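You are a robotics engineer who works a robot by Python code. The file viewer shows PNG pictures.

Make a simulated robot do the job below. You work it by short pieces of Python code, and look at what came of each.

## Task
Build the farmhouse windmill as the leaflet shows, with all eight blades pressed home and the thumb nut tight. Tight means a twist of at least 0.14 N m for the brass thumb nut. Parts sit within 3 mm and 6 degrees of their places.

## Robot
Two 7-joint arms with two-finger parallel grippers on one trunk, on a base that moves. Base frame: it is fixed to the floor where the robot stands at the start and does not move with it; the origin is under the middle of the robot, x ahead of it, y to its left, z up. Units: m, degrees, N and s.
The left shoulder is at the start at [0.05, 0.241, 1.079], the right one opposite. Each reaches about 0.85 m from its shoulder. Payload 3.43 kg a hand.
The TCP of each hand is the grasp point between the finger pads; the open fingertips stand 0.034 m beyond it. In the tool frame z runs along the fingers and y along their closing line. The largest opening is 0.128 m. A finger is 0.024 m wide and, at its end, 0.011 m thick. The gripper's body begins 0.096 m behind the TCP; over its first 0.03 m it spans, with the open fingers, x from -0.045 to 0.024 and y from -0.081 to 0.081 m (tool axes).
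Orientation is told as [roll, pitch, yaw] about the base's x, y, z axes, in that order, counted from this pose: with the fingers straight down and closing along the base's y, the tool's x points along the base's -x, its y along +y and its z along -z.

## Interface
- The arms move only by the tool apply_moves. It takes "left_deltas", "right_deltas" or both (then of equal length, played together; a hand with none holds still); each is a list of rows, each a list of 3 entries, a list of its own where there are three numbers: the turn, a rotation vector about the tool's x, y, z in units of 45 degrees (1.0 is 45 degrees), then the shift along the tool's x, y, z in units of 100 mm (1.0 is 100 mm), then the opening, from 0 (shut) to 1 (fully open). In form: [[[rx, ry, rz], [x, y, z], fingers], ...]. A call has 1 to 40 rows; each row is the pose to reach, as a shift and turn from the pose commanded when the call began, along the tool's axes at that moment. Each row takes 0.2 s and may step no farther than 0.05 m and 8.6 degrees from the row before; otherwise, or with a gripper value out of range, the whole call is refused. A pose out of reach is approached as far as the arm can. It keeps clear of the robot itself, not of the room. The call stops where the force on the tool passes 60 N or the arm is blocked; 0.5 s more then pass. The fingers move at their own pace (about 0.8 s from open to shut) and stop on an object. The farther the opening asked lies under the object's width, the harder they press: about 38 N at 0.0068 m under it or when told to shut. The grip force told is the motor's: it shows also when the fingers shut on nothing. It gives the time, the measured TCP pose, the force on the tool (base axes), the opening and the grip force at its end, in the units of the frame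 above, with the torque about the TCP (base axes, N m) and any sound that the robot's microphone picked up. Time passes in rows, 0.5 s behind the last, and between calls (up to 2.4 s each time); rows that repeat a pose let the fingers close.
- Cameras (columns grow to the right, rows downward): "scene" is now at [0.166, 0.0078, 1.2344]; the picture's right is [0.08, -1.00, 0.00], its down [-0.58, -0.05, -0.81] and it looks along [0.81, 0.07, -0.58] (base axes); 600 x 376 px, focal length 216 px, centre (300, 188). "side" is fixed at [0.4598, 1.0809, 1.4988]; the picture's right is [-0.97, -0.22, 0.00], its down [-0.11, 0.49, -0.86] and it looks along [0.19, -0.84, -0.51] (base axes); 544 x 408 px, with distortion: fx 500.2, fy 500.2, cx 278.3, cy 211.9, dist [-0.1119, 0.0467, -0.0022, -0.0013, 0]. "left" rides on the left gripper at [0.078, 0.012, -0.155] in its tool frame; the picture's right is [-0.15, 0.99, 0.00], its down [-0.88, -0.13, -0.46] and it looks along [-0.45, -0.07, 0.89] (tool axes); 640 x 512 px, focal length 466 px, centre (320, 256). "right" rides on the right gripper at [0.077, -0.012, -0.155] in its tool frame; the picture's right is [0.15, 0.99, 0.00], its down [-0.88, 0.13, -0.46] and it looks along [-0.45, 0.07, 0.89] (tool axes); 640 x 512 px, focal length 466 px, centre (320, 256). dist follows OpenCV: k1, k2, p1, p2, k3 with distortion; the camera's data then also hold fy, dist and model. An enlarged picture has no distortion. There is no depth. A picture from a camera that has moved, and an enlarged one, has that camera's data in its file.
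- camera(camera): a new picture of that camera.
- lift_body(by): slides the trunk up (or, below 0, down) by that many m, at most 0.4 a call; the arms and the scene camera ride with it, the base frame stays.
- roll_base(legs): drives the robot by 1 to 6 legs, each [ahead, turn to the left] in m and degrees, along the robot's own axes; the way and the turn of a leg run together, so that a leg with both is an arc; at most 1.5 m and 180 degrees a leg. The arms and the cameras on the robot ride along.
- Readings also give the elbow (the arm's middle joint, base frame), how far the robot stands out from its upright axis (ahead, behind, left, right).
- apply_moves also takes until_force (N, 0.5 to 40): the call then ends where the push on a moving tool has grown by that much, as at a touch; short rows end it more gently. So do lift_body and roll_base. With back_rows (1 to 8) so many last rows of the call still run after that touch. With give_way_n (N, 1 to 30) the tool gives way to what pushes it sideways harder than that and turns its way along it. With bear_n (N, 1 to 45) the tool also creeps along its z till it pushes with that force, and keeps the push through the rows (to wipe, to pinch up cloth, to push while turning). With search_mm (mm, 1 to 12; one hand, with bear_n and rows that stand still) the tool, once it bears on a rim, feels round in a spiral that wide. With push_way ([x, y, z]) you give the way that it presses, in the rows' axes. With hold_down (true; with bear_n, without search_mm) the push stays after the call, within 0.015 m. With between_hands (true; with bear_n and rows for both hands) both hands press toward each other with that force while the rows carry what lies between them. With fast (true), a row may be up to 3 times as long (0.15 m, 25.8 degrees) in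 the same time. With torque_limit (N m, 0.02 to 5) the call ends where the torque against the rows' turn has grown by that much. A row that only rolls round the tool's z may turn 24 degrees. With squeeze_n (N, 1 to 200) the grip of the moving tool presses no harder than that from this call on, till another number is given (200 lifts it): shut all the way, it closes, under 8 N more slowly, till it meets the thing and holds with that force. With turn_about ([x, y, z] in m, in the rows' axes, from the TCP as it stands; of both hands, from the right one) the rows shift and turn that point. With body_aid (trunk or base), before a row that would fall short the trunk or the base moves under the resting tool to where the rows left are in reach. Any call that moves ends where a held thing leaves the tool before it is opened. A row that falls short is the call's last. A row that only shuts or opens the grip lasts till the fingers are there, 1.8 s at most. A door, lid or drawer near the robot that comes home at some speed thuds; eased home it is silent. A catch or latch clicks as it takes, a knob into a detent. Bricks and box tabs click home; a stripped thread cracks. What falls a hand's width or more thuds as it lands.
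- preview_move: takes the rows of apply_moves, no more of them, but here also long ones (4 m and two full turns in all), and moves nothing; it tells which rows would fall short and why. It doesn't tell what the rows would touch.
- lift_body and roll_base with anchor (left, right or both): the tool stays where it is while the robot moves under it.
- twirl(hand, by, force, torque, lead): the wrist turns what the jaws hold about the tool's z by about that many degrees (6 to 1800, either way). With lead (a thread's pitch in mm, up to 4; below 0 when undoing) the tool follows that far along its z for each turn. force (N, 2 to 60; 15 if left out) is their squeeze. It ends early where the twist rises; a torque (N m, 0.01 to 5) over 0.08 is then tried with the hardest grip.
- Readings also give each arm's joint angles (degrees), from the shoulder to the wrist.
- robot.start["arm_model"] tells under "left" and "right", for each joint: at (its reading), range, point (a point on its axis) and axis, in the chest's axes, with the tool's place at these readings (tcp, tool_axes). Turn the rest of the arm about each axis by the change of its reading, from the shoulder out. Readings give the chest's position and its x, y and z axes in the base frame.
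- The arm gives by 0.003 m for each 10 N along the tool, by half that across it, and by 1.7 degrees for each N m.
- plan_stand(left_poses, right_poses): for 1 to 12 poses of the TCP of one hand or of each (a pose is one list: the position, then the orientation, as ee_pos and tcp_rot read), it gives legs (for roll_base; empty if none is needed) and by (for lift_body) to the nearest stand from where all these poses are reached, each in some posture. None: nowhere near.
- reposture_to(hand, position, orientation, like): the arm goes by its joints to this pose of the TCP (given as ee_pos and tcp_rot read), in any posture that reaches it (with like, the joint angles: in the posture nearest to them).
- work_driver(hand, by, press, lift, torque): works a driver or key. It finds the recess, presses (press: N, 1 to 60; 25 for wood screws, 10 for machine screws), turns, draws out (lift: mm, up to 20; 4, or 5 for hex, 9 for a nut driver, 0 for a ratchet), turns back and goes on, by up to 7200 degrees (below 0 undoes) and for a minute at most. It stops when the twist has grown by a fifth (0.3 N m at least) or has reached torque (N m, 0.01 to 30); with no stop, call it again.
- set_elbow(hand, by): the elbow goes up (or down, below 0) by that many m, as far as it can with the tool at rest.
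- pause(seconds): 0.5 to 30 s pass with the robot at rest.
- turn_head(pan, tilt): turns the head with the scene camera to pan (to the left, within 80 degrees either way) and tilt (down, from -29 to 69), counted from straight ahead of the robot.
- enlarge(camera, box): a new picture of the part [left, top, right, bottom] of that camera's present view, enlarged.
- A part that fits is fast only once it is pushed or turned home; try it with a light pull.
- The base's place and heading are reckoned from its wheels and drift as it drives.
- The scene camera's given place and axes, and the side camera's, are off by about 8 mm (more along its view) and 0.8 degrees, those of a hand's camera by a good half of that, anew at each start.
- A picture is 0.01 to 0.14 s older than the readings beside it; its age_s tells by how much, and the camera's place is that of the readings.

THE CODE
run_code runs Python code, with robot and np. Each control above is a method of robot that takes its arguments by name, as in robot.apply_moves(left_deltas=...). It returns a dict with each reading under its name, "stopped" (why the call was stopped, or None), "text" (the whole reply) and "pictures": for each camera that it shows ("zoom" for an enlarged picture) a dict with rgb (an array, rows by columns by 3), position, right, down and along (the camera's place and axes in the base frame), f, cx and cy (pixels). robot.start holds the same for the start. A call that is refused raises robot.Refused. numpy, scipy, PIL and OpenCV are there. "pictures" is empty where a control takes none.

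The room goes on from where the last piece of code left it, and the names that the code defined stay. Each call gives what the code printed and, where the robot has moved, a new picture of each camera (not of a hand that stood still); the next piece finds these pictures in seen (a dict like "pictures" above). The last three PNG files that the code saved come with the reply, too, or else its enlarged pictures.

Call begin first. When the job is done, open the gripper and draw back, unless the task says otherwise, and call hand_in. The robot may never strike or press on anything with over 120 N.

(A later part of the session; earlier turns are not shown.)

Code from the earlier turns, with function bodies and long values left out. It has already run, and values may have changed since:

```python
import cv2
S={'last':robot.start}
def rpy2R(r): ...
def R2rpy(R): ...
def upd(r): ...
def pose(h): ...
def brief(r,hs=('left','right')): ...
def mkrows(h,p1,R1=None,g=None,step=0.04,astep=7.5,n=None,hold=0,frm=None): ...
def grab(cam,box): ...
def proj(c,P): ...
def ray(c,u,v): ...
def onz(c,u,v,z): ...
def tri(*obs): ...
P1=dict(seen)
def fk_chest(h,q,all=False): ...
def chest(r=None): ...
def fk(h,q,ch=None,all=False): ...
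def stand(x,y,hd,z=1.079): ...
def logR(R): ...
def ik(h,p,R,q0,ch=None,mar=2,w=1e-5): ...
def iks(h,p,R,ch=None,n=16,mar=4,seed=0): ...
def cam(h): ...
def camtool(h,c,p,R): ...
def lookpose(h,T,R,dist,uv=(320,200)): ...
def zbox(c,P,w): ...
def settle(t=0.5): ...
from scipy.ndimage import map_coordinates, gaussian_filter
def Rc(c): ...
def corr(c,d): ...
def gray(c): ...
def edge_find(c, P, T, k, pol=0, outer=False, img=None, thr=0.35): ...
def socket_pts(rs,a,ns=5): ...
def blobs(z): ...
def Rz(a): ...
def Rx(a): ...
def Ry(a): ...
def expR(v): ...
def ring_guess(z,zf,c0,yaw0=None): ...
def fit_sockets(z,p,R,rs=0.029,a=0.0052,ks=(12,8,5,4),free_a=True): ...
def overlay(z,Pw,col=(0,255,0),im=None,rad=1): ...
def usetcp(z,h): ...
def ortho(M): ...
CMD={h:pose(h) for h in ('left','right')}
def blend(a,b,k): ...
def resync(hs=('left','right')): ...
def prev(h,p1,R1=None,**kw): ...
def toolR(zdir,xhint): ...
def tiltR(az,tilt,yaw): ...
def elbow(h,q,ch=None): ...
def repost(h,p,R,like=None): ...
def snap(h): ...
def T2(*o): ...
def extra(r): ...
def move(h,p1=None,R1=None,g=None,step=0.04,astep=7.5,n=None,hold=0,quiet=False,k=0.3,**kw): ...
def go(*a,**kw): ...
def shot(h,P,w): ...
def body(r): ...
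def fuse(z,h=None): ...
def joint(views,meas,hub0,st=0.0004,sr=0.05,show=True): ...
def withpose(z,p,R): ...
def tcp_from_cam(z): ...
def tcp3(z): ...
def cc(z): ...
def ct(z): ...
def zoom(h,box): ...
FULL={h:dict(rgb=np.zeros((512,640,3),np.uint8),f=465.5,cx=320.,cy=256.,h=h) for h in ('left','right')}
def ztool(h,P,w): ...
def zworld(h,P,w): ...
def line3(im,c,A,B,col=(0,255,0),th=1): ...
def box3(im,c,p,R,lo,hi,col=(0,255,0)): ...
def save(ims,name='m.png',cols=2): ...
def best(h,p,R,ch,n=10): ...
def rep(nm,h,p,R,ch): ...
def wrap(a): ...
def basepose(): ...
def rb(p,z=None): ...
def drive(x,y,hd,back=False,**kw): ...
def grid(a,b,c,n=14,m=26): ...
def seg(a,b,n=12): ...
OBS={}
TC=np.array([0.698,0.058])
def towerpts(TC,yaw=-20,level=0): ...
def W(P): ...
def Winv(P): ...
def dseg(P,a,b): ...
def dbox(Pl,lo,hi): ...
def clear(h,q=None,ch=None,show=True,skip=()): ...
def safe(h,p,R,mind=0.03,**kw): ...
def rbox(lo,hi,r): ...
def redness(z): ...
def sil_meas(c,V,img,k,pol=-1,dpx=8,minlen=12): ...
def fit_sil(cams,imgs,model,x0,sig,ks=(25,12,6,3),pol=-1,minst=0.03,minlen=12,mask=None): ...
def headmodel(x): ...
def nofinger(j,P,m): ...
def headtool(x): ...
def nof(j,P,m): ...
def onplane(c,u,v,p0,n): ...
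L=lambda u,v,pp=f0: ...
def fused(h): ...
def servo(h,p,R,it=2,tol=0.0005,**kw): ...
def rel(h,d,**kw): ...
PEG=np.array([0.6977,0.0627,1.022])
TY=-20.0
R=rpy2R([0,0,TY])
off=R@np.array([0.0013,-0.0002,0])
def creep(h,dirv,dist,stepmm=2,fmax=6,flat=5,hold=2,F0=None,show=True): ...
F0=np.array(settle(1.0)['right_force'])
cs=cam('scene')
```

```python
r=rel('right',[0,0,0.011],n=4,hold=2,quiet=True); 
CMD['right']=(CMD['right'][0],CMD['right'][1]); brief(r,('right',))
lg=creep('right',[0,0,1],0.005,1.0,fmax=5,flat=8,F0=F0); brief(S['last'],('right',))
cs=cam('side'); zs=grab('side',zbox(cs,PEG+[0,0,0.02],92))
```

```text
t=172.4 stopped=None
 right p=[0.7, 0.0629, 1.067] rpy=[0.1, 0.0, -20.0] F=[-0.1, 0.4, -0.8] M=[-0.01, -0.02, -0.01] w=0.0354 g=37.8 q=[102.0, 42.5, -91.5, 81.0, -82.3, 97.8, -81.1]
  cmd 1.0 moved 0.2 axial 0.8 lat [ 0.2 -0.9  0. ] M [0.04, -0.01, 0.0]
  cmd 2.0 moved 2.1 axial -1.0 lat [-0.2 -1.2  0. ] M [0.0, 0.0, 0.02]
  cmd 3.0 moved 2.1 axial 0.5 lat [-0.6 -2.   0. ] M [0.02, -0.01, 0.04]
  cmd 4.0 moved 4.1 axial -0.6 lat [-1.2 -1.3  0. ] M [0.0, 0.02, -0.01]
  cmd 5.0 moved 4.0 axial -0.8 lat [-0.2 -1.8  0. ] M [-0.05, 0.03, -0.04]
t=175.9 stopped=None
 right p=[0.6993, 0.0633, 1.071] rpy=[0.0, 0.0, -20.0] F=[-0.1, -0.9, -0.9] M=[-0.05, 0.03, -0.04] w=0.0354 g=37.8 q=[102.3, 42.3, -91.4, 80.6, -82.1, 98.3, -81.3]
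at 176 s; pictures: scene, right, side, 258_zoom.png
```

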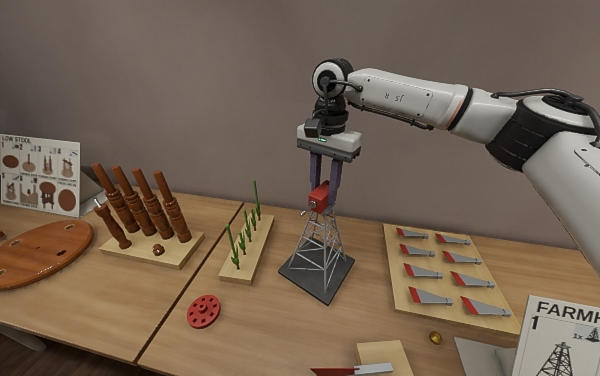

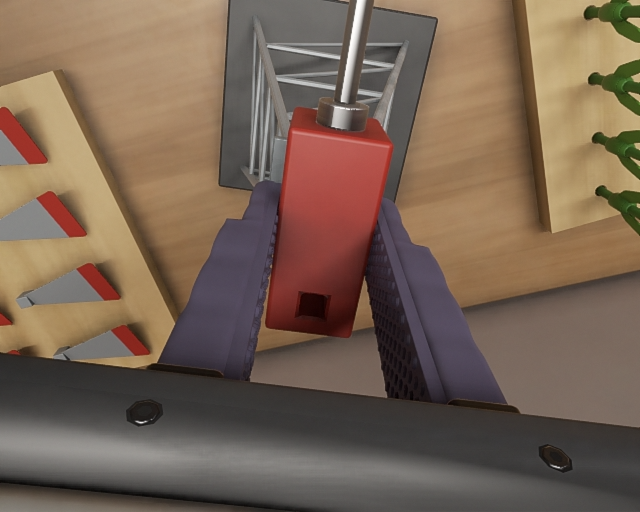

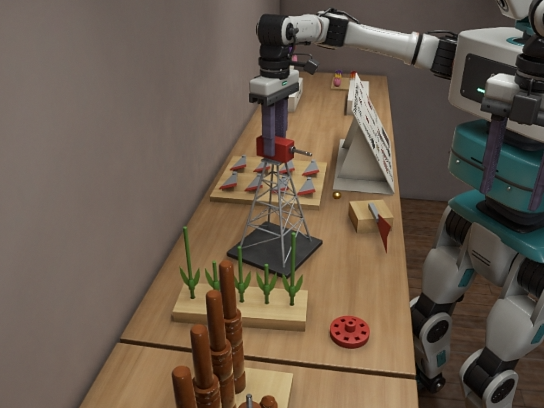

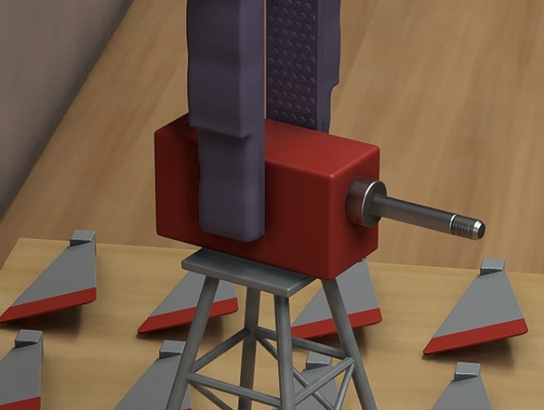

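```python
r=rel('right',[-0.0003,-0.0005,0],hold=1,quiet=True)
lg=creep('right',[0,0,-1],0.024,3,fmax=26,flat=8,F0=F0)
back=(lg[-1][2]-2)/1.65*1e-3
r=rel('right',[0,0,back],n=4,hold=2)
HOLDP=fused('right'); print(HOLDP[0],R2rpy(HOLDP[1]))
r=move('right',g=0.45,hold=4,k=0)
r=move('right',CMD['right'][0]+[0,0,0.07],step=0.015)
settle(); z=zworld('right',PEG+[0,0,0.045],300)
```

```text
cmd 3.0 moved 1.9 axial 0.0 lat [0.4 0.1 0. ] M [0.05, -0.04, 0.02]
  cmd 6.0 moved 3.2 axial 3.5 lat [ 0.2 -0.4  0. ] M [0.02, -0.01, -0.02]
  cmd 9.0 moved 3.2 axial 7.5 lat [-0.1  0.3  0. ] M [-0.02, 0.04, -0.02]
  cmd 12.0 moved 3.2 axial 14.1 lat [ 1.3 -1.6  0. ] M [-0.11, 0.06, 0.03]
  cmd 15.0 moved 3.2 axial 20.2 lat [ 1.2 -0.3  0. ] M [-0.22, 0.13, 0.0]
  cmd 18.0 moved 3.2 axial 25.4 lat [ 1.4 -1.7  0. ] M [-0.26, 0.19, -0.01]
  cmd 21.0 moved 3.3 axial 27.8 lat [ 2.9 -1.9  0. ] M [-0.28, 0.2, 0.02]
t=182.6 stopped=None
 right p=[0.6994, 0.0623, 1.0673] rpy=[0.1, -0.1, -20.0] F=[-0.4, -0.5, 2.4] M=[0.03, -0.02, 0.01] w=0.0354 g=38.1 q=[103.3, 42.3, -93.2, 80.7, -81.3, 97.1, -81.5]
  err mm [1.3 0.6 1.8] deg 0.1 elbow [0.6251, -0.2276, 1.26]
[0.6993 0.0625 1.0674] [  0.135   -0.0683 -19.9115]
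t=184.2 stopped=None
 right p=[0.7004, 0.0639, 1.0663] rpy=[0.1, 0.0, -19.9] F=[-0.4, 0.4, -0.2] M=[-0.03, -0.02, 0.0] w=0.0577 g=0.1 q=[103.2, 42.4, -93.3, 80.8, -81.3, 97.1, -81.4]
  err mm [2.3 2.2 0.8] deg 0.1 elbow [0.6251, -0.2276, 1.26]
t=185.6 stopped=None
 right p=[0.698, 0.0625, 1.1378] rpy=[0.1, 0.0, -19.9] F=[0.2, 0.1, -0.5] M=[-0.02, 0.0, 0.01] w=0.0577 g=0.1 q=[109.2, 39.5, -90.3, 75.2, -78.5, 105.2, -82.9]
  err mm [-0.1  0.8  2.3] deg 0.1 elbow [0.6143, -0.2151, 1.294]
at 186 s; pictures: scene, right, side, 273_zoom.png
```

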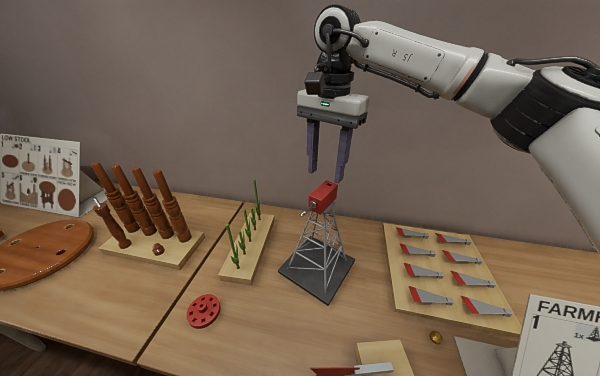

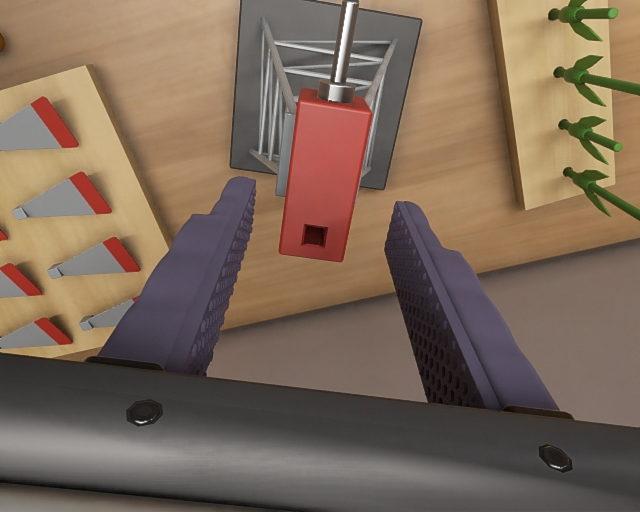

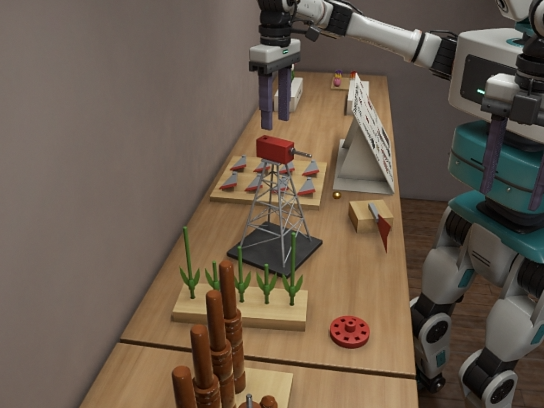

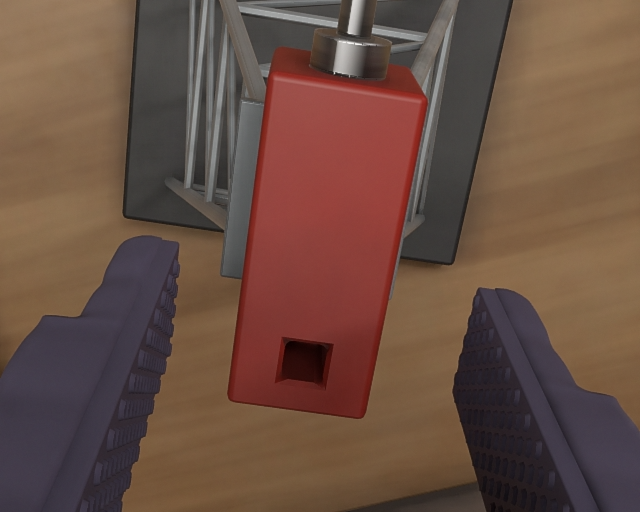

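```python
OBS['tower']=np.vstack([towerpts(TC),seg(np.r_[TC,0]+Rz(-20)@[-0.095,0,1.045],np.r_[TC,0]+Rz(-20)@[0.04,0,1.065])])
print([onz(cc(dict(P1['right'],h='right',tcp=tcp_from_cam(dict(P1['right'],h='right')))),*p,0.815) for p in [(343,224),(398,215)]])
go('right',[0.66,0.03,1.15],rpy2R([0,0,-60]))
r=body(robot.roll_base(legs=[[-0.15,0]]))
q=S['last']['right_joint angles']
for p,yaw in [([0.48,-0.11,1.05],-110),([0.48,-0.12,0.95],-160),([0.47,-0.13,0.93],-250),([0.46,-0.12,0.83],-250)]:
    q,e=ik('right',np.array(p),rpy2R([0,0,yaw]),q); print(q.round(0),e,elbow('right',q)); clear('right',q)
```

```text
[array([ 0.4687, -0.1407,  0.815 ]), array([ 0.4446, -0.0694,  0.815 ])]
base [0.0016, -0.1739, 39.8] chest [0.0037, -0.1739, 1.2078] travel [-0.379, 0.022] stopped None
[109.  58. -98. 114. -77.  93.  26.] 3.173722609218996e-06 [ 0.4907 -0.4097  1.2647]
  clear {}
[  99.   60. -105.  117.  -89.   82.   76.] 2.594433695414755e-06 [ 0.4932 -0.4172  1.2296]
  clear {'leaflet': (0.112, 'body')}
[  96.   62. -106.  120.  -93.   80.  168.] 4.328591351584561e-06 [ 0.4913 -0.4249  1.2204]
  clear {'leaflet': (0.089, 'cam')}
[  72.   57.  -97.  115. -108.   75.  170.] 1.0005528983582091e-05 [ 0.4914 -0.4069  1.1502]
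  clear {'leaflet': (0.052, 'fore'), 'tower': (0.145, 'body')}
at 190 s; pictures: scene, right, left, side
```

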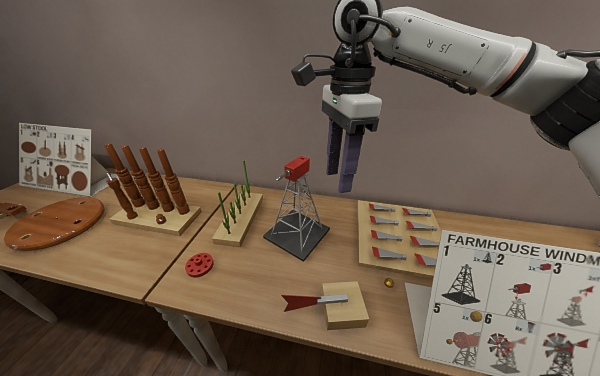

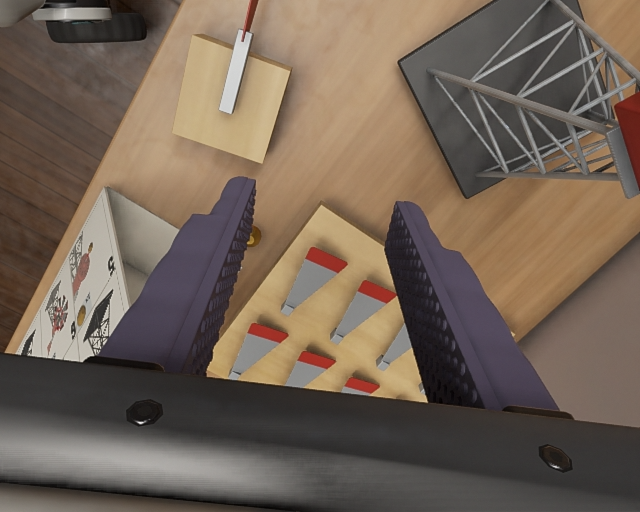

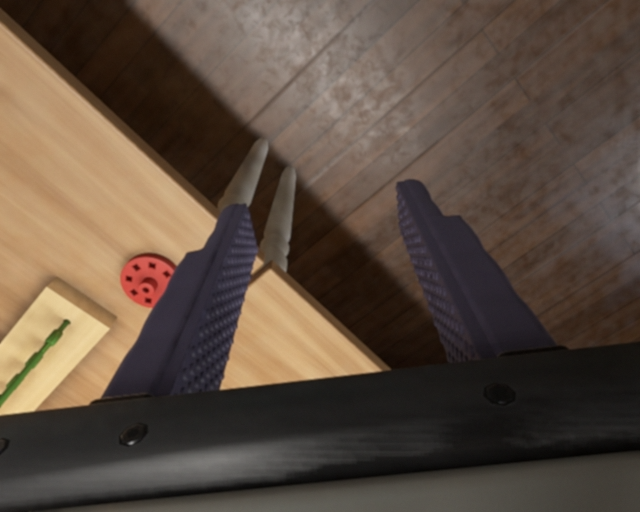

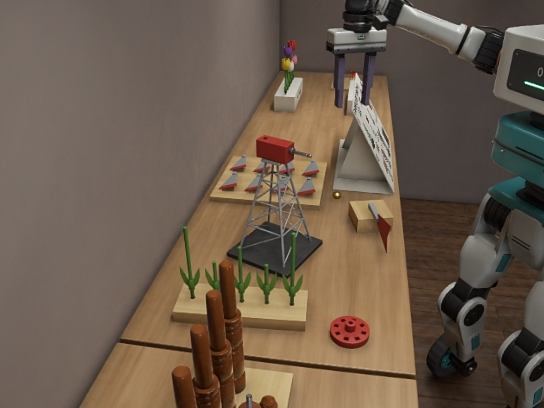

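```python
TL=np.array([0.458,-0.108,0.812]); VTL=[]
safe('right',[0.50,-0.08,1.08],rpy2R([0,0,-70]),g=0.55)
for R,d,uv in [(rpy2R([0,0,-140]),0.30,(320,200)),(rpy2R([0,0,-10]),0.30,(320,200)),(rpy2R([0,0,-71]),0.27,(320,200))]:
    p=lookpose('right',TL,R,d,uv); print(p)
    safe('right',p,R,step=0.03); settle(); VTL.append(zworld('right',TL,220))
cs=cam('scene'); zs=grab('scene',zbox(cs,TL+[-0.02,0.04,0],120))
save([z['rgb'] for z in VTL]+[cv2.resize(zs['rgb'],(640,512))]); brief(S['last'],('right',)); clear('right')
```

```text
[ 0.4751 -0.0886  0.9381]
[ 0.4322 -0.1073  0.9381]
[ 0.4509 -0.0942  0.91  ]
t=202.0 stopped=None
 right p=[0.4505, -0.0939, 0.9104] rpy=[0.0, 0.1, -71.2] F=[-0.5, 0.0, -0.5] M=[-0.02, 0.0, 0.02] w=0.0706 g=0.1 q=[90.2, 53.6, -104.0, 116.9, -96.2, 77.5, -5.1]
  clear {'leaflet': (0.112, 'fore')}
at 202 s; pictures: scene, right, side, m.png
```

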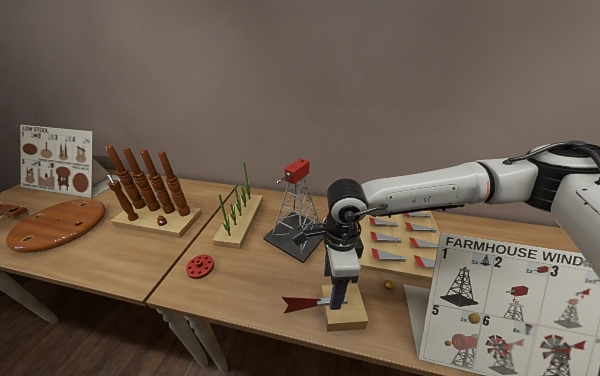

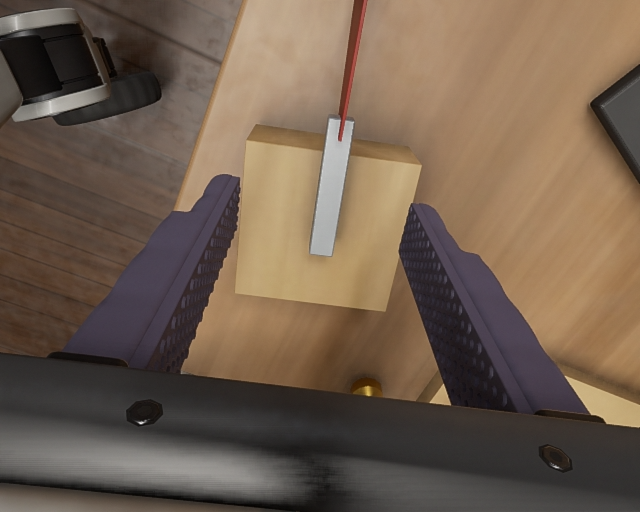

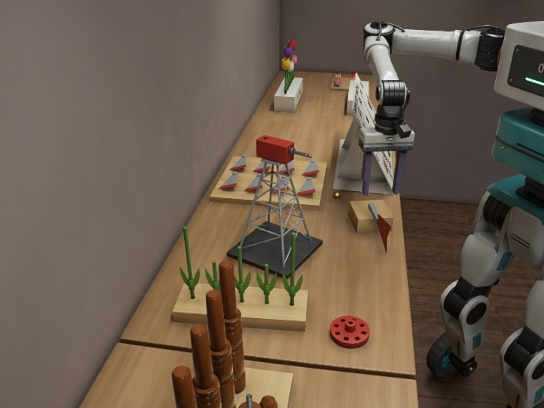

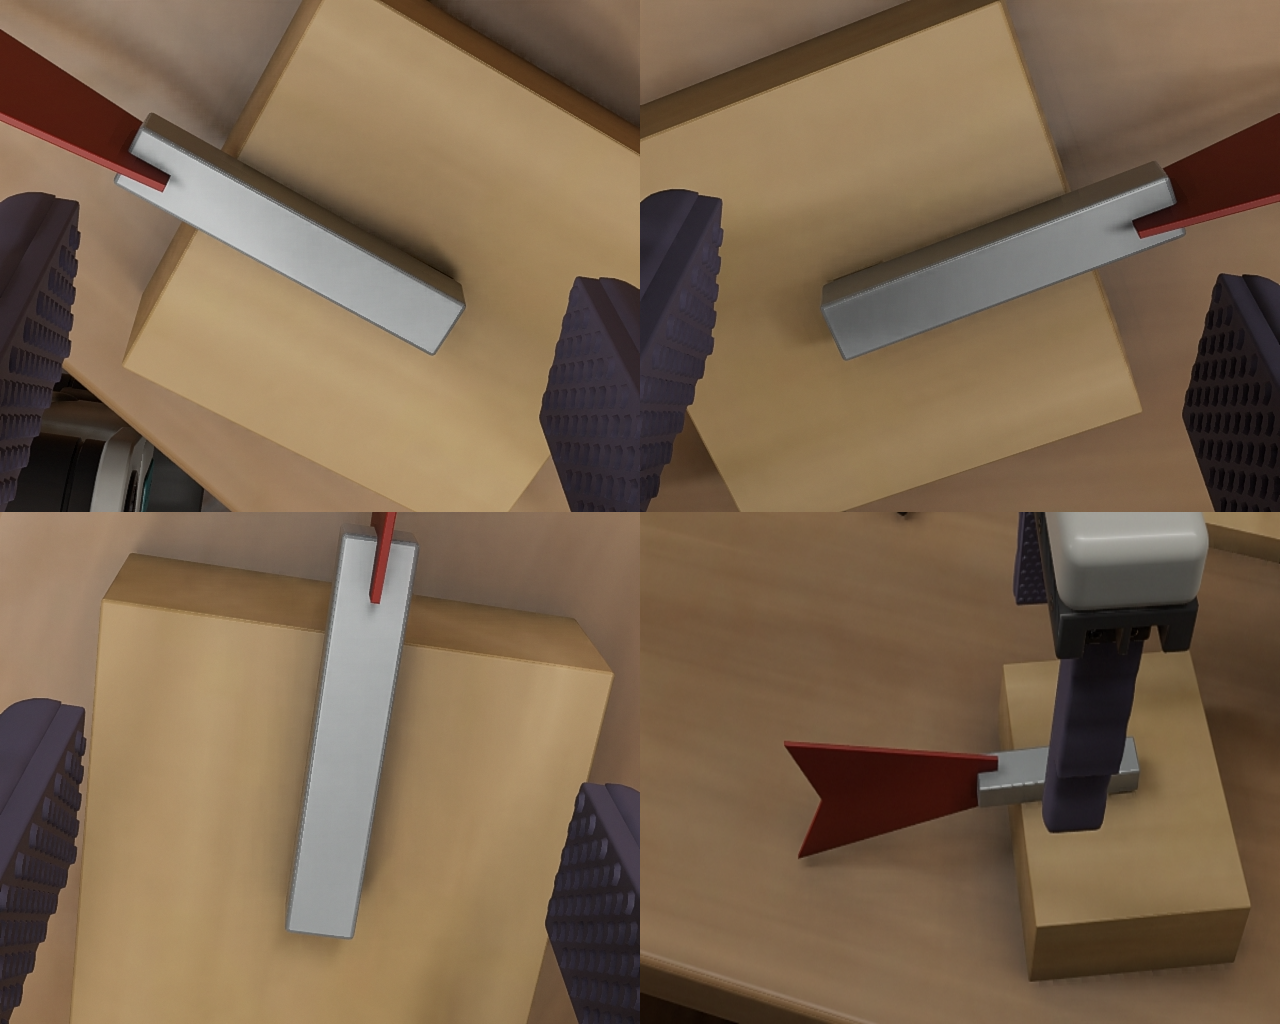

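```python
v=[cc(z) for z in VTL]
pts={'end +x':[(466,306),(206,360),(353,427)],'end -x':[(433,355),(183,308),(286,418)],'root +x':[(143,131),(544,234),(418,34)],'root -x':[(115,181),(526,179),(343,23)]}
Q={}
for k,o in pts.items():
    Q[k],e=tri(*[(v[i],*o[i]) for i in range(3)]); print(k,Q[k],(e*1e3).round(1))
print('block',tri((v[0],123,366),(v[1],362,2),(v[2],103,88)))
E=(Q['end +x']+Q['end -x'])/2; Ro=(Q['root +x']+Q['root -x'])/2; d=Ro-E; print(E,np.linalg.norm(d),np.degrees(np.arctan2(d[1],d[0])),np.degrees(np.arcsin(d[2]/np.linalg.norm(d))),np.linalg.norm(Q['end +x']-Q['end -x']))
def greyness(z):
    im=z['rgb'].astype(float); return gaussian_filter(np.log((im[...,2]+10)/(im[...,0]+10)),0.8)
def boom(x): return rbox([0,-x[5]/2,-x[6]],[0.076,x[5]/2,0],0.0008)@(Rz(x[3])@Ry(x[4])).T+x[:3]
x,sd,ims=fit_sil(v,[greyness(z) for z in VTL],boom,[*E,np.degrees(np.arctan2(d[1],d[0])),0,0.014,0.012],[.003,.003,.003,2,1,.002,.003],ks=(10,6,3)); print(x,sd); XT=x
save(ims)
```

```text
end +x [ 0.4778 -0.133   0.8224] [0.3 0.2 0.5]
end -x [ 0.4654 -0.1372  0.8227] [0.2 0.1 0.3]
root +x [ 0.452  -0.0611  0.82  ] [0.5 0.3 0.8]
root -x [ 0.44   -0.0652  0.8192] [0.1 0.3 0.3]
block (array([ 0.4066, -0.0986,  0.8067]), array([0.0005, 0.0003, 0.0004]))
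[ 0.4716 -0.1351  0.8225] 0.07644642496018604 109.61467406421323 -2.1860961018201808 0.013160299434253082
fit n=243 inl=163 med=0.66
[  0.4715  -0.1356   0.8226 109.099    0.6449   0.0137   0.0137] [0.0001 0.0001 0.0002 0.0723 0.2716 0.0001 0.0003]
at 202 s; pictures: m.png
```

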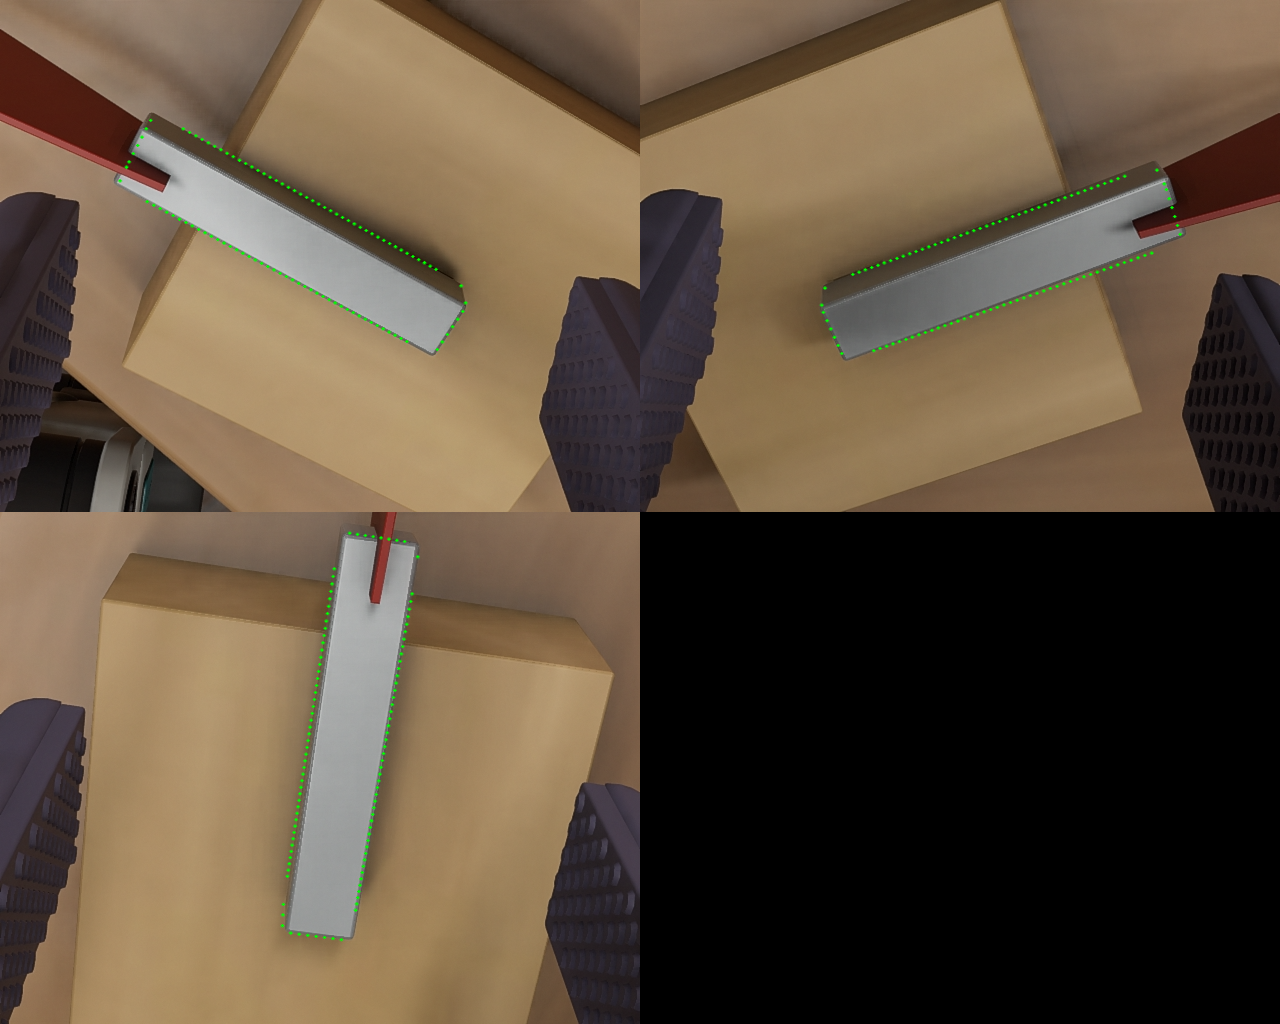

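```python
RT=Rz(109.5)@Ry(1.3)          # tail frame: x along boom, z up
R=np.array([RT[:,0],-RT[:,1],-RT[:,2]]).T; print(R2rpy(R))
E=np.array([0.4715,-0.1353,0.8225])
pg=E+RT@[0.016,0,-0.0115+0.034]
safe('right',pg+[0,0,0.03],R,g=0.25,step=0.02,hold=2)
m=servo('right',pg+[0,0,0.016],R,step=0.01)
r=rel('right',[0,0,-0.016],step=0.008,until_force=6); assert not r['bad']
r=move('right',g=0,hold=5,k=0)
F0=np.array(settle(0.6)['right_force'])
lg=creep('right',RT[:,2],0.028,4,fmax=6,F0=F0)
```

```text
[ -0.   -1.3 -70.5]
  servo err mm [-0.7 -1.1  0.9] deg [ 0.09  0.25 -0.19]
t=207.5 stopped=None
 right p=[0.465, -0.1193, 0.8459] rpy=[-0.2, -1.1, -70.7] F=[-0.1, 0.2, 1.0] M=[0.04, -0.01, 0.02] w=0.0316 g=0.2 q=[86.9, 55.1, -111.6, 113.6, -101.9, 69.9, -8.3]
  err mm [-0.3  2.2  0.8] deg 0.4 elbow [0.4979, -0.3911, 1.1962]
t=209.3 stopped=None
 right p=[0.465, -0.1192, 0.8459] rpy=[-0.2, -1.2, -70.7] F=[-0.2, 1.0, 0.0] M=[0.02, 0.01, 0.01] w=0.0129 g=38.0 q=[86.8, 55.1, -111.6, 113.6, -101.9, 69.9, -8.3]
  err mm [-0.3  2.3  0.8] deg 0.3 elbow [0.4979, -0.3911, 1.1962]
  cmd 4.0 moved 3.9 axial -0.4 lat [-0.5 -0.3  0. ] M [-0.02, -0.05, 0.04]
  cmd 8.0 moved 5.6 axial 0.5 lat [-0.4  0.7 -0. ] M [-0.01, -0.02, 0.02]
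  cmd 12.0 moved 11.0 axial -0.7 lat [-1.  -0.6  0. ] M [-0.05, 0.03, 0.0]
  cmd 16.0 moved 15.0 axial -1.5 lat [-0.8 -0.1 -0. ] M [0.01, 0.02, 0.01]
  cmd 20.0 moved 19.8 axial 0.3 lat [-1.2  0.8 -0. ] M [-0.01, -0.02, -0.02]
  cmd 24.0 moved 22.5 axial 0.7 lat [-1.1  0.9 -0. ] M [0.0, -0.02, -0.01]
  cmd 28.0 moved 25.7 axial -0.3 lat [-0.1 -0.  -0. ] M [0.0, 0.0, -0.03]
at 215 s; pictures: scene, right, side
```

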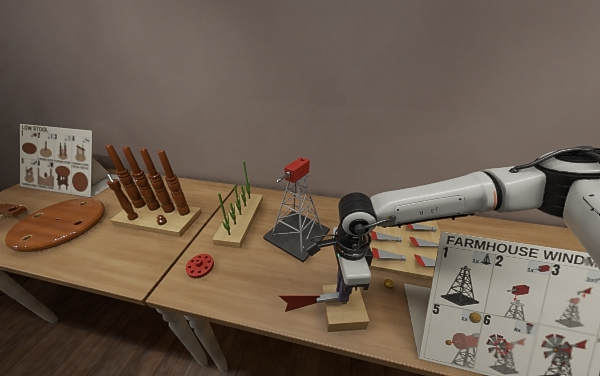

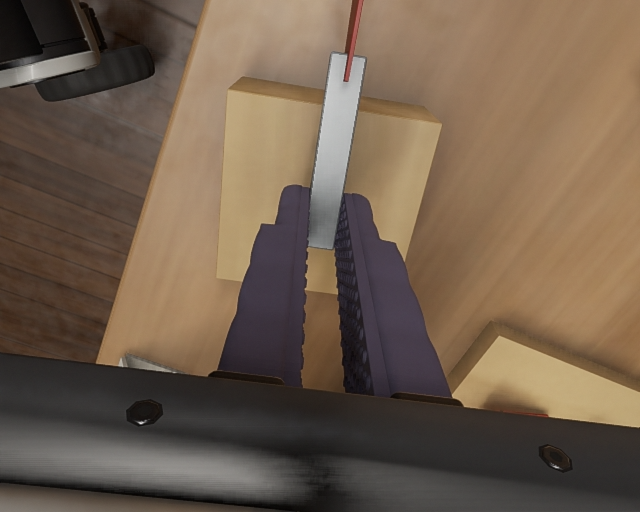

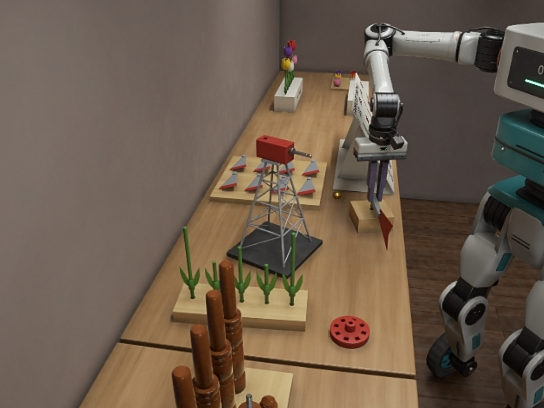

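```python
safe('right',CMD['right'][0]+[0,0,0.06],CMD['right'][1],step=0.02)
safe('right',[0.46,-0.10,1.17],rpy2R([0,0,-80]),step=0.04); upd(robot.turn_head(pan=-30,tilt=25)); settle()
p,R=fused('right'); cs=cam('scene'); zs=grab('scene',zbox(cs,p+R@[0.025,0,0.035],120)); zh=ztool('right',[0.025,0,0.025],260)
save([cv2.resize(zs['rgb'],(1200,752),interpolation=cv2.INTER_CUBIC)],'a.png',1); save([zh['rgb']],'b.png',1)
```

```text
at 220 s; pictures: scene, right, side, a.png, b.png
```

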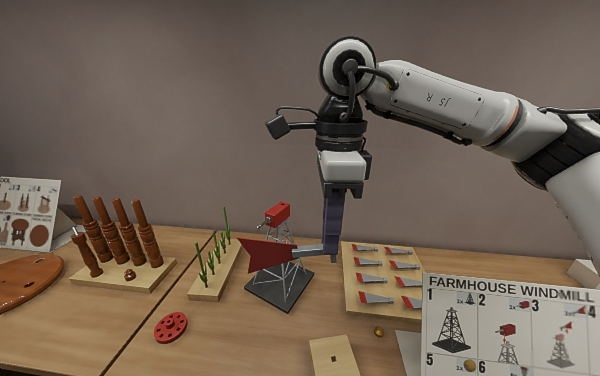

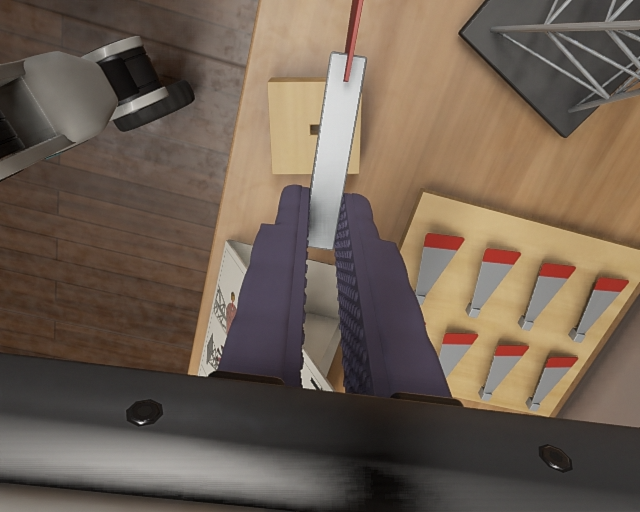

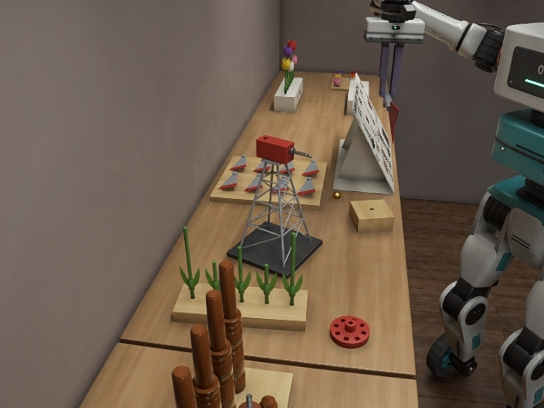

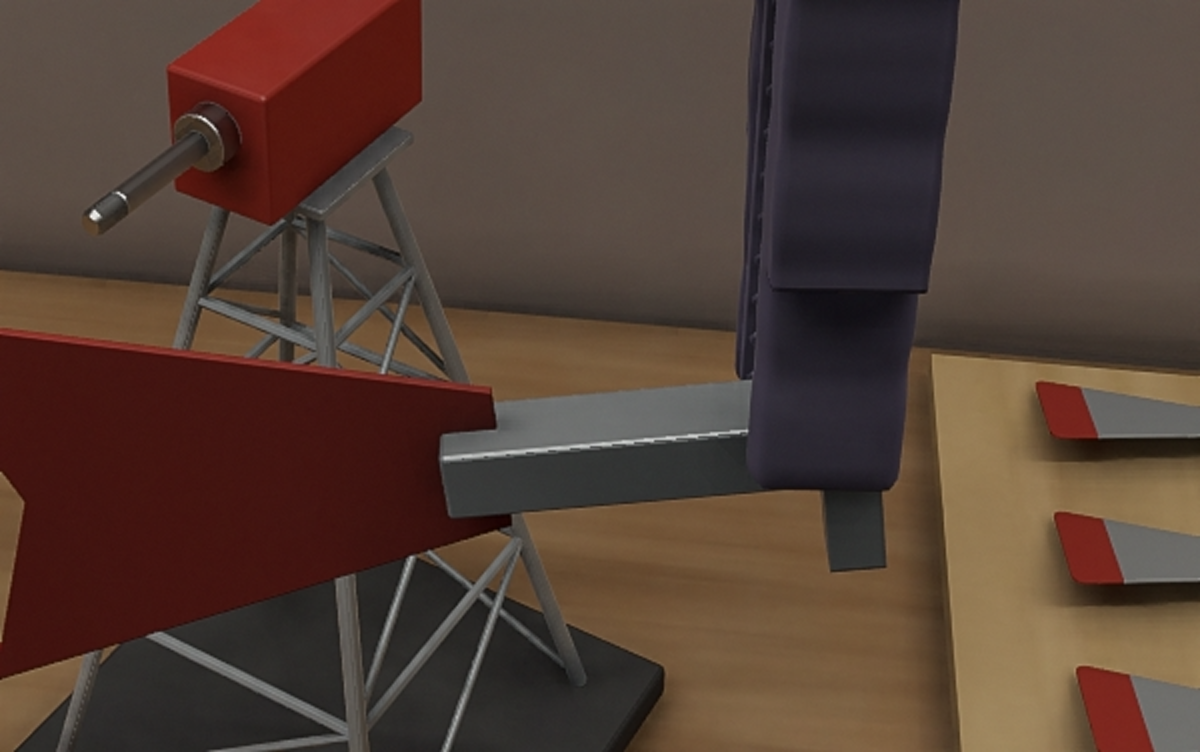

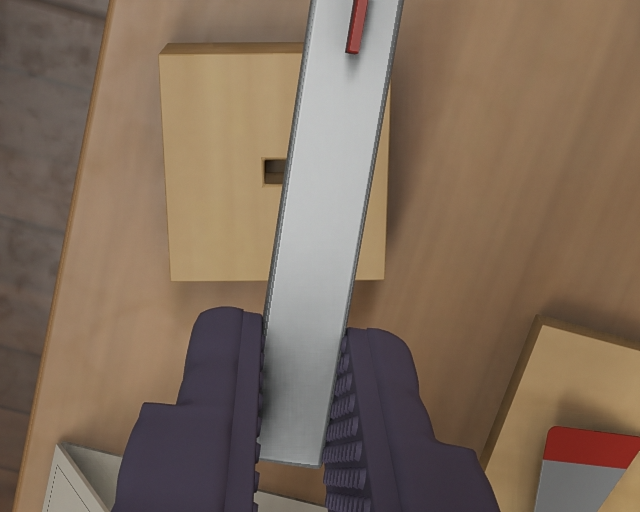

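```python
def intool(c,u,v,p,R,axis,val):
    return R.T@(onplane(c,u,v,p+R[:,axis]*val,R[:,axis])-p)*1e3
sy=np.sign((zs['position']-p)@R[:,1]); print(sy)
for nm,uv,y in [('top edge vane',(445,460),.0065),('top edge finger',(748,431),.0065),('bot edge vane',(452,518),.0065),('bot edge finger',(762,491),.0065),('peg bl',(832,572),.005),('peg br',(886,567),.005),('peg tl',(822,492),.005),('peg tr',(881,492),.005),('fing l',(748,440),.012),('fing r',(904,440),.012),('tip',(825,490),.012)]:
    print(nm,intool(zs,uv[0]/2,uv[1]/2,p,R,1,sy*y).round(1))
c=ct(zh)
for zz in (0.023,0.025): print('end',onz(c,290,465,zz)*1e3,'vane start',onz(c,352,54,zz-0.004)*1e3)
safe('right',[0.48,-0.08,1.18],rpy2R([0,0,-200]),astep=6); settle()
p,R=fused('right'); cs=cam('side'); zs=grab('side',zbox(cs,p+R@[0.04,0,0.025],92))
save([cv2.resize(zs['rgb'],(1088,816),interpolation=cv2.INTER_CUBIC)],'a.png',1); brief(S['last'],('right',))
```

```text
-1.0
top edge vane [52.3 -6.5 46.8]
top edge finger [-0.6 -6.5 40.3]
bot edge vane [51.2 -6.5 60.1]
bot edge finger [-3.7 -6.5 53.9]
peg bl [-17.6  -5.   74.3]
peg br [-27.3  -5.   73.1]
peg tl [-14.6  -5.   55.5]
peg tr [-25.1  -5.   55.5]
fing l [  0.1 -12.   37.5]
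fing r [-26.7 -12.   37.5]
tip [-13.8 -12.   48.6]
end [-11.0466   0.7286  23.    ] vane start [56.0168 -0.7634 19.    ]
end [-12.0115   0.8876  25.    ] vane start [55.811 -0.618 21.   ]
t=224.9 stopped=None
 right p=[0.4781, -0.078, 1.1812] rpy=[0.0, -0.1, 160.1] F=[-0.5, -0.3, -0.4] M=[0.01, 0.03, 0.0] w=0.0129 g=37.8 q=[128.2, 46.3, -103.2, 98.7, -62.0, 100.9, 111.9]
at 225 s; pictures: scene, right, side, a.png
```

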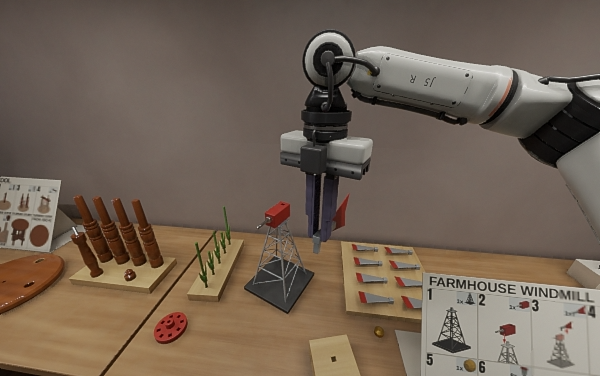

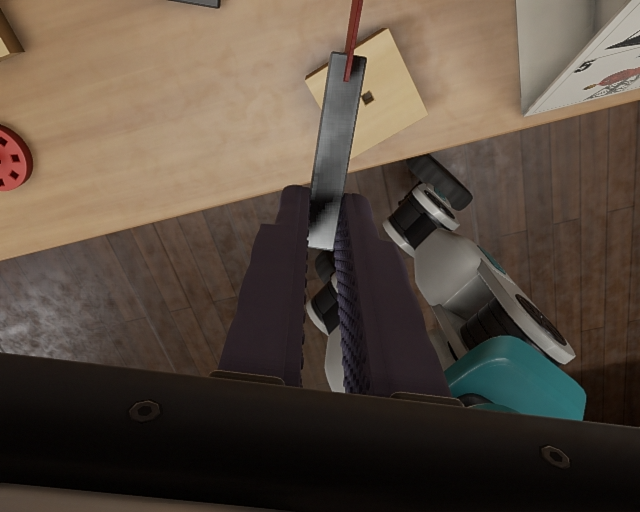

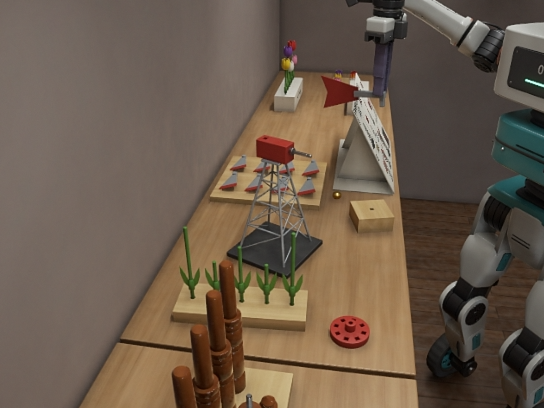

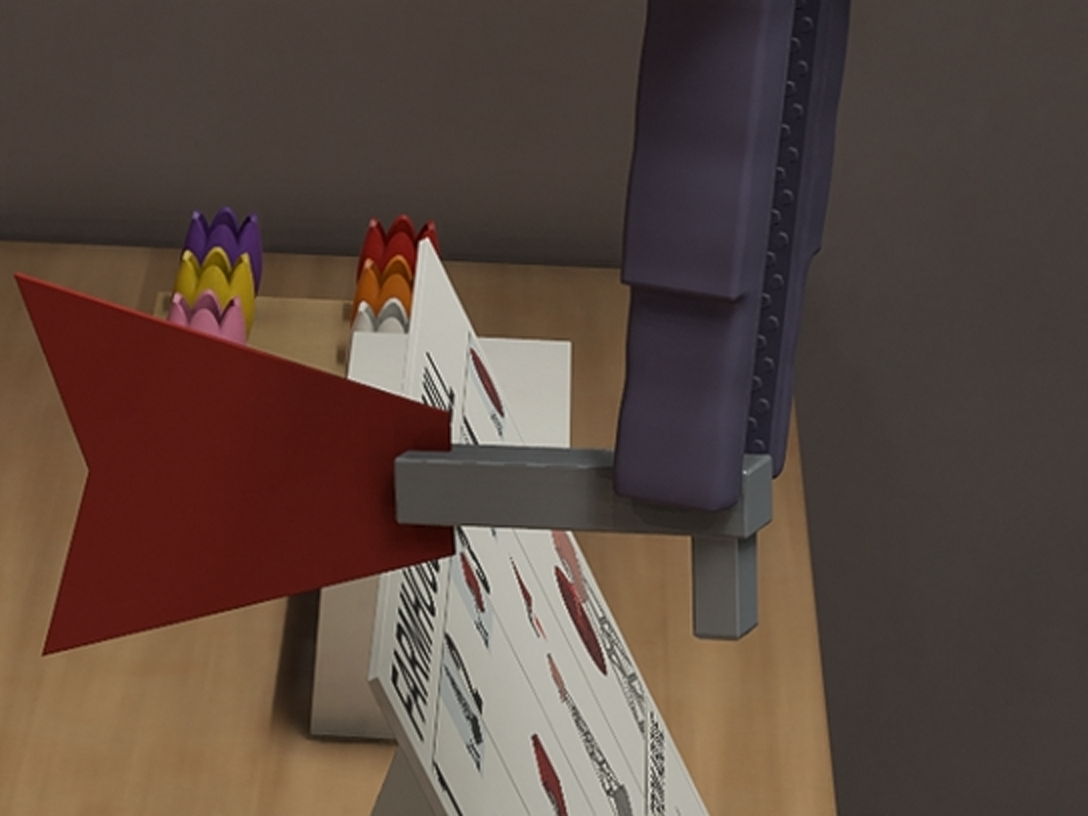

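```python
sy=np.sign((zs['position']-p)@R[:,1]); print(sy)
Z={}
for nm,uv,y in [('top vane',(398,461),.0065),('top finger',(612,466),.0065),('top end',(746,465),.0065),('bot vane',(398,522),.0065),('bot end',(745,537),.0065),('peg bl',(696,637),.005),('peg br',(739,640),.005),('peg tl',(693,535),.005),('peg tr',(739,538),.005),('fing l',(617,470),.0175),('fing r',(740,480),.0095),('tip',(680,504),.0155)]:
    Z[nm]=intool(zs,uv[0]/2,uv[1]/2,p,R,1,sy*y); print(nm,Z[nm].round(1))
d=Z['bot vane']-Z['bot end']; print('slope',np.degrees(np.arctan2(d[2],d[0])),np.linalg.norm(d))
zh2=ztool('right',[0.025,0,0.025],260)
def boomt(x): return rbox([0,-0.0065,0],[0.076,0.0065,0.013],0.0008)@(Rz(x[3])@Ry(x[4])).T+x[:3]
def nofb(j,P,m): return (P[:,0]>0.012)|(P[:,0]<-0.009)
for z in (zh,zh2):
    x,sd,ims=fit_sil([ct(z)],[gray(z)],boomt,[-0.012,0,0.025,0,-6],[.003,.001,.003,1,3],ks=(10,6,3),mask=nofb,pol=0); print(x,sd)
save([zh['rgb'],ims[0]])
```

```text
-1.0
top vane [68.9 -6.5 36.1]
top finger [22.1 -6.5 29.4]
top end [-6.1 -6.5 24.6]
bot vane [67.8 -6.5 48.7]
bot end [-7.6 -6.5 39. ]
peg bl [ 1.  -5.  61.6]
peg br [-8.2 -5.  60.6]
peg tl [ 4.  -5.  40.9]
peg tr [-5.8 -5.  39.9]
fing l [ 16.5 -17.5  26.5]
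fing r [-6.4 -9.5 26.8]
tip [  3.3 -15.5  31.7]
slope 7.386251130891592 76.06294374758117
fit n=87 inl=81 med=0.07
[-0.0114 -0.0007  0.0244  0.3321 -8.7594] [0.0008 0.0001 0.0016 0.1851 2.0853]
fit n=95 inl=87 med=0.09
[-0.0093 -0.0008  0.0187  0.1251 -5.2256] [0.0008 0.0001 0.0016 0.1457 1.8753]
at 225 s; pictures: m.png
```

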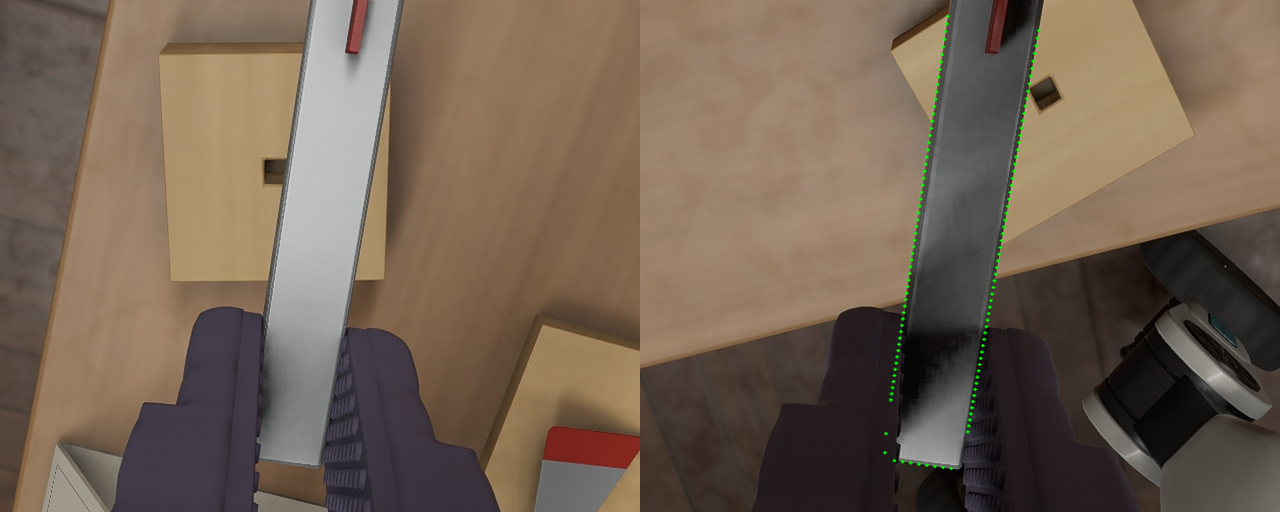

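```python
c=cc(zh); print('now',[onz(c,*q,0.8067).round(4) for q in [(160,53),(171,281),(384,279),(274,171)]])
c=cc(VTL[2]); print('before',[onz(c,*q,0.8067).round(4) for q in [(103,88),(612,161)]])
c=cc(VTL[1]); print('before',[onz(c,*q,0.8067).round(4) for q in [(362,2),(501,411)]])
print([ (cc(z)['position']-z['position']).round(4) for z in VTL])
print(tcp3(zh), zh['tcp'][0])
```

```text
now [array([ 0.4057, -0.0992,  0.8067]), array([ 0.4378, -0.1935,  0.8067]), array([ 0.5311, -0.161 ,  0.8067]), array([ 0.4671, -0.1305,  0.8067])]
before [array([ 0.4068, -0.0982,  0.8067]), array([ 0.4994, -0.0657,  0.8067])]
before [array([ 0.4063, -0.0984,  0.8067]), array([ 0.4993, -0.0666,  0.8067])]
[array([-0.0047, -0.0008, -0.002 ]), array([ 0.0026, -0.0016, -0.0025]), array([-0.0016, -0.0032, -0.0026])]
(array([ 0.4614, -0.0988,  1.1707]), array([[-0.1751,  0.9845,  0.0036],
       [ 0.9846,  0.1751,  0.0027],
       [ 0.002 ,  0.004 , -1.    ]])) [ 0.4609 -0.0989  1.1712]
at 225 s; pictures: none, as the robot has not moved
```

```python
c=ct(FULL['right']); Rg=rpy2R([-0.2,-1.2,-70.7]); n=Rg.T@np.array([0,0,-1.])
A=[onplane(c,u,v,n*0.065,n) for u,v in [(229,89),(441,122),(217,278)]]
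print(np.array(A)*1e3, 'centre',(A[1]+A[2])/2*1e3, np.linalg.norm(A[0]-A[1]),np.linalg.norm(A[0]-A[2]))
print('expected',Rg.T@(np.array([0.4684,-0.1298,0.8067])-np.array([0.465,-0.1192,0.8716]))*1e3)
v=[cc(z) for z in VTL]
print('vane start before',tri((v[0],166,184),(v[1],499,231),(v[2],376,91)))
```

```text
[[ 40.6527 -48.0601  64.3309]
 [ 40.9861  48.347   63.9873]
 [-57.6695 -48.6011  66.3923]] centre [-8.3417 -0.1271 65.1898] 0.09640828825976908 0.0983453049103251
expected [-9.7664 -0.0672 65.1194]
vane start before (array([ 0.4493, -0.0715,  0.8258]), array([0.0001, 0.0004, 0.0005]))
at 225 s; pictures: none, as the robot has not moved
```

```python
r=body(robot.roll_base(legs=[[0.16,0]]))
RTt=Ry(-7.0); pTt=np.array([-0.0114,-0.0006,0.0244])   # tail frame in tool: x along boom, z down
Rdes=np.array([Rz(-20)[:,0],-Rz(-20)[:,1],[0,0,-1]]).T
Rt=Rdes@RTt.T; print(R2rpy(Rt))
HC=np.array([0.699,0.0625,1.066]); VH2=[]
for d in ([0.02,-0.055],[0.02,0.055]):
    safe('right',np.r_[(HC+Rz(-20)@[*d,0])[:2],1.155],Rt,step=0.03); settle(); VH2.append(zworld('right',HC,260))
save([z['rgb'] for z in VH2])
```

```text
base [0.125, -0.0701, 40.5] chest [0.1242, -0.0738, 1.2137] travel [-0.384, 0.017] stopped None
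[  0.   7. 160.]
at 232 s; pictures: scene, right, left, side, m.png
```

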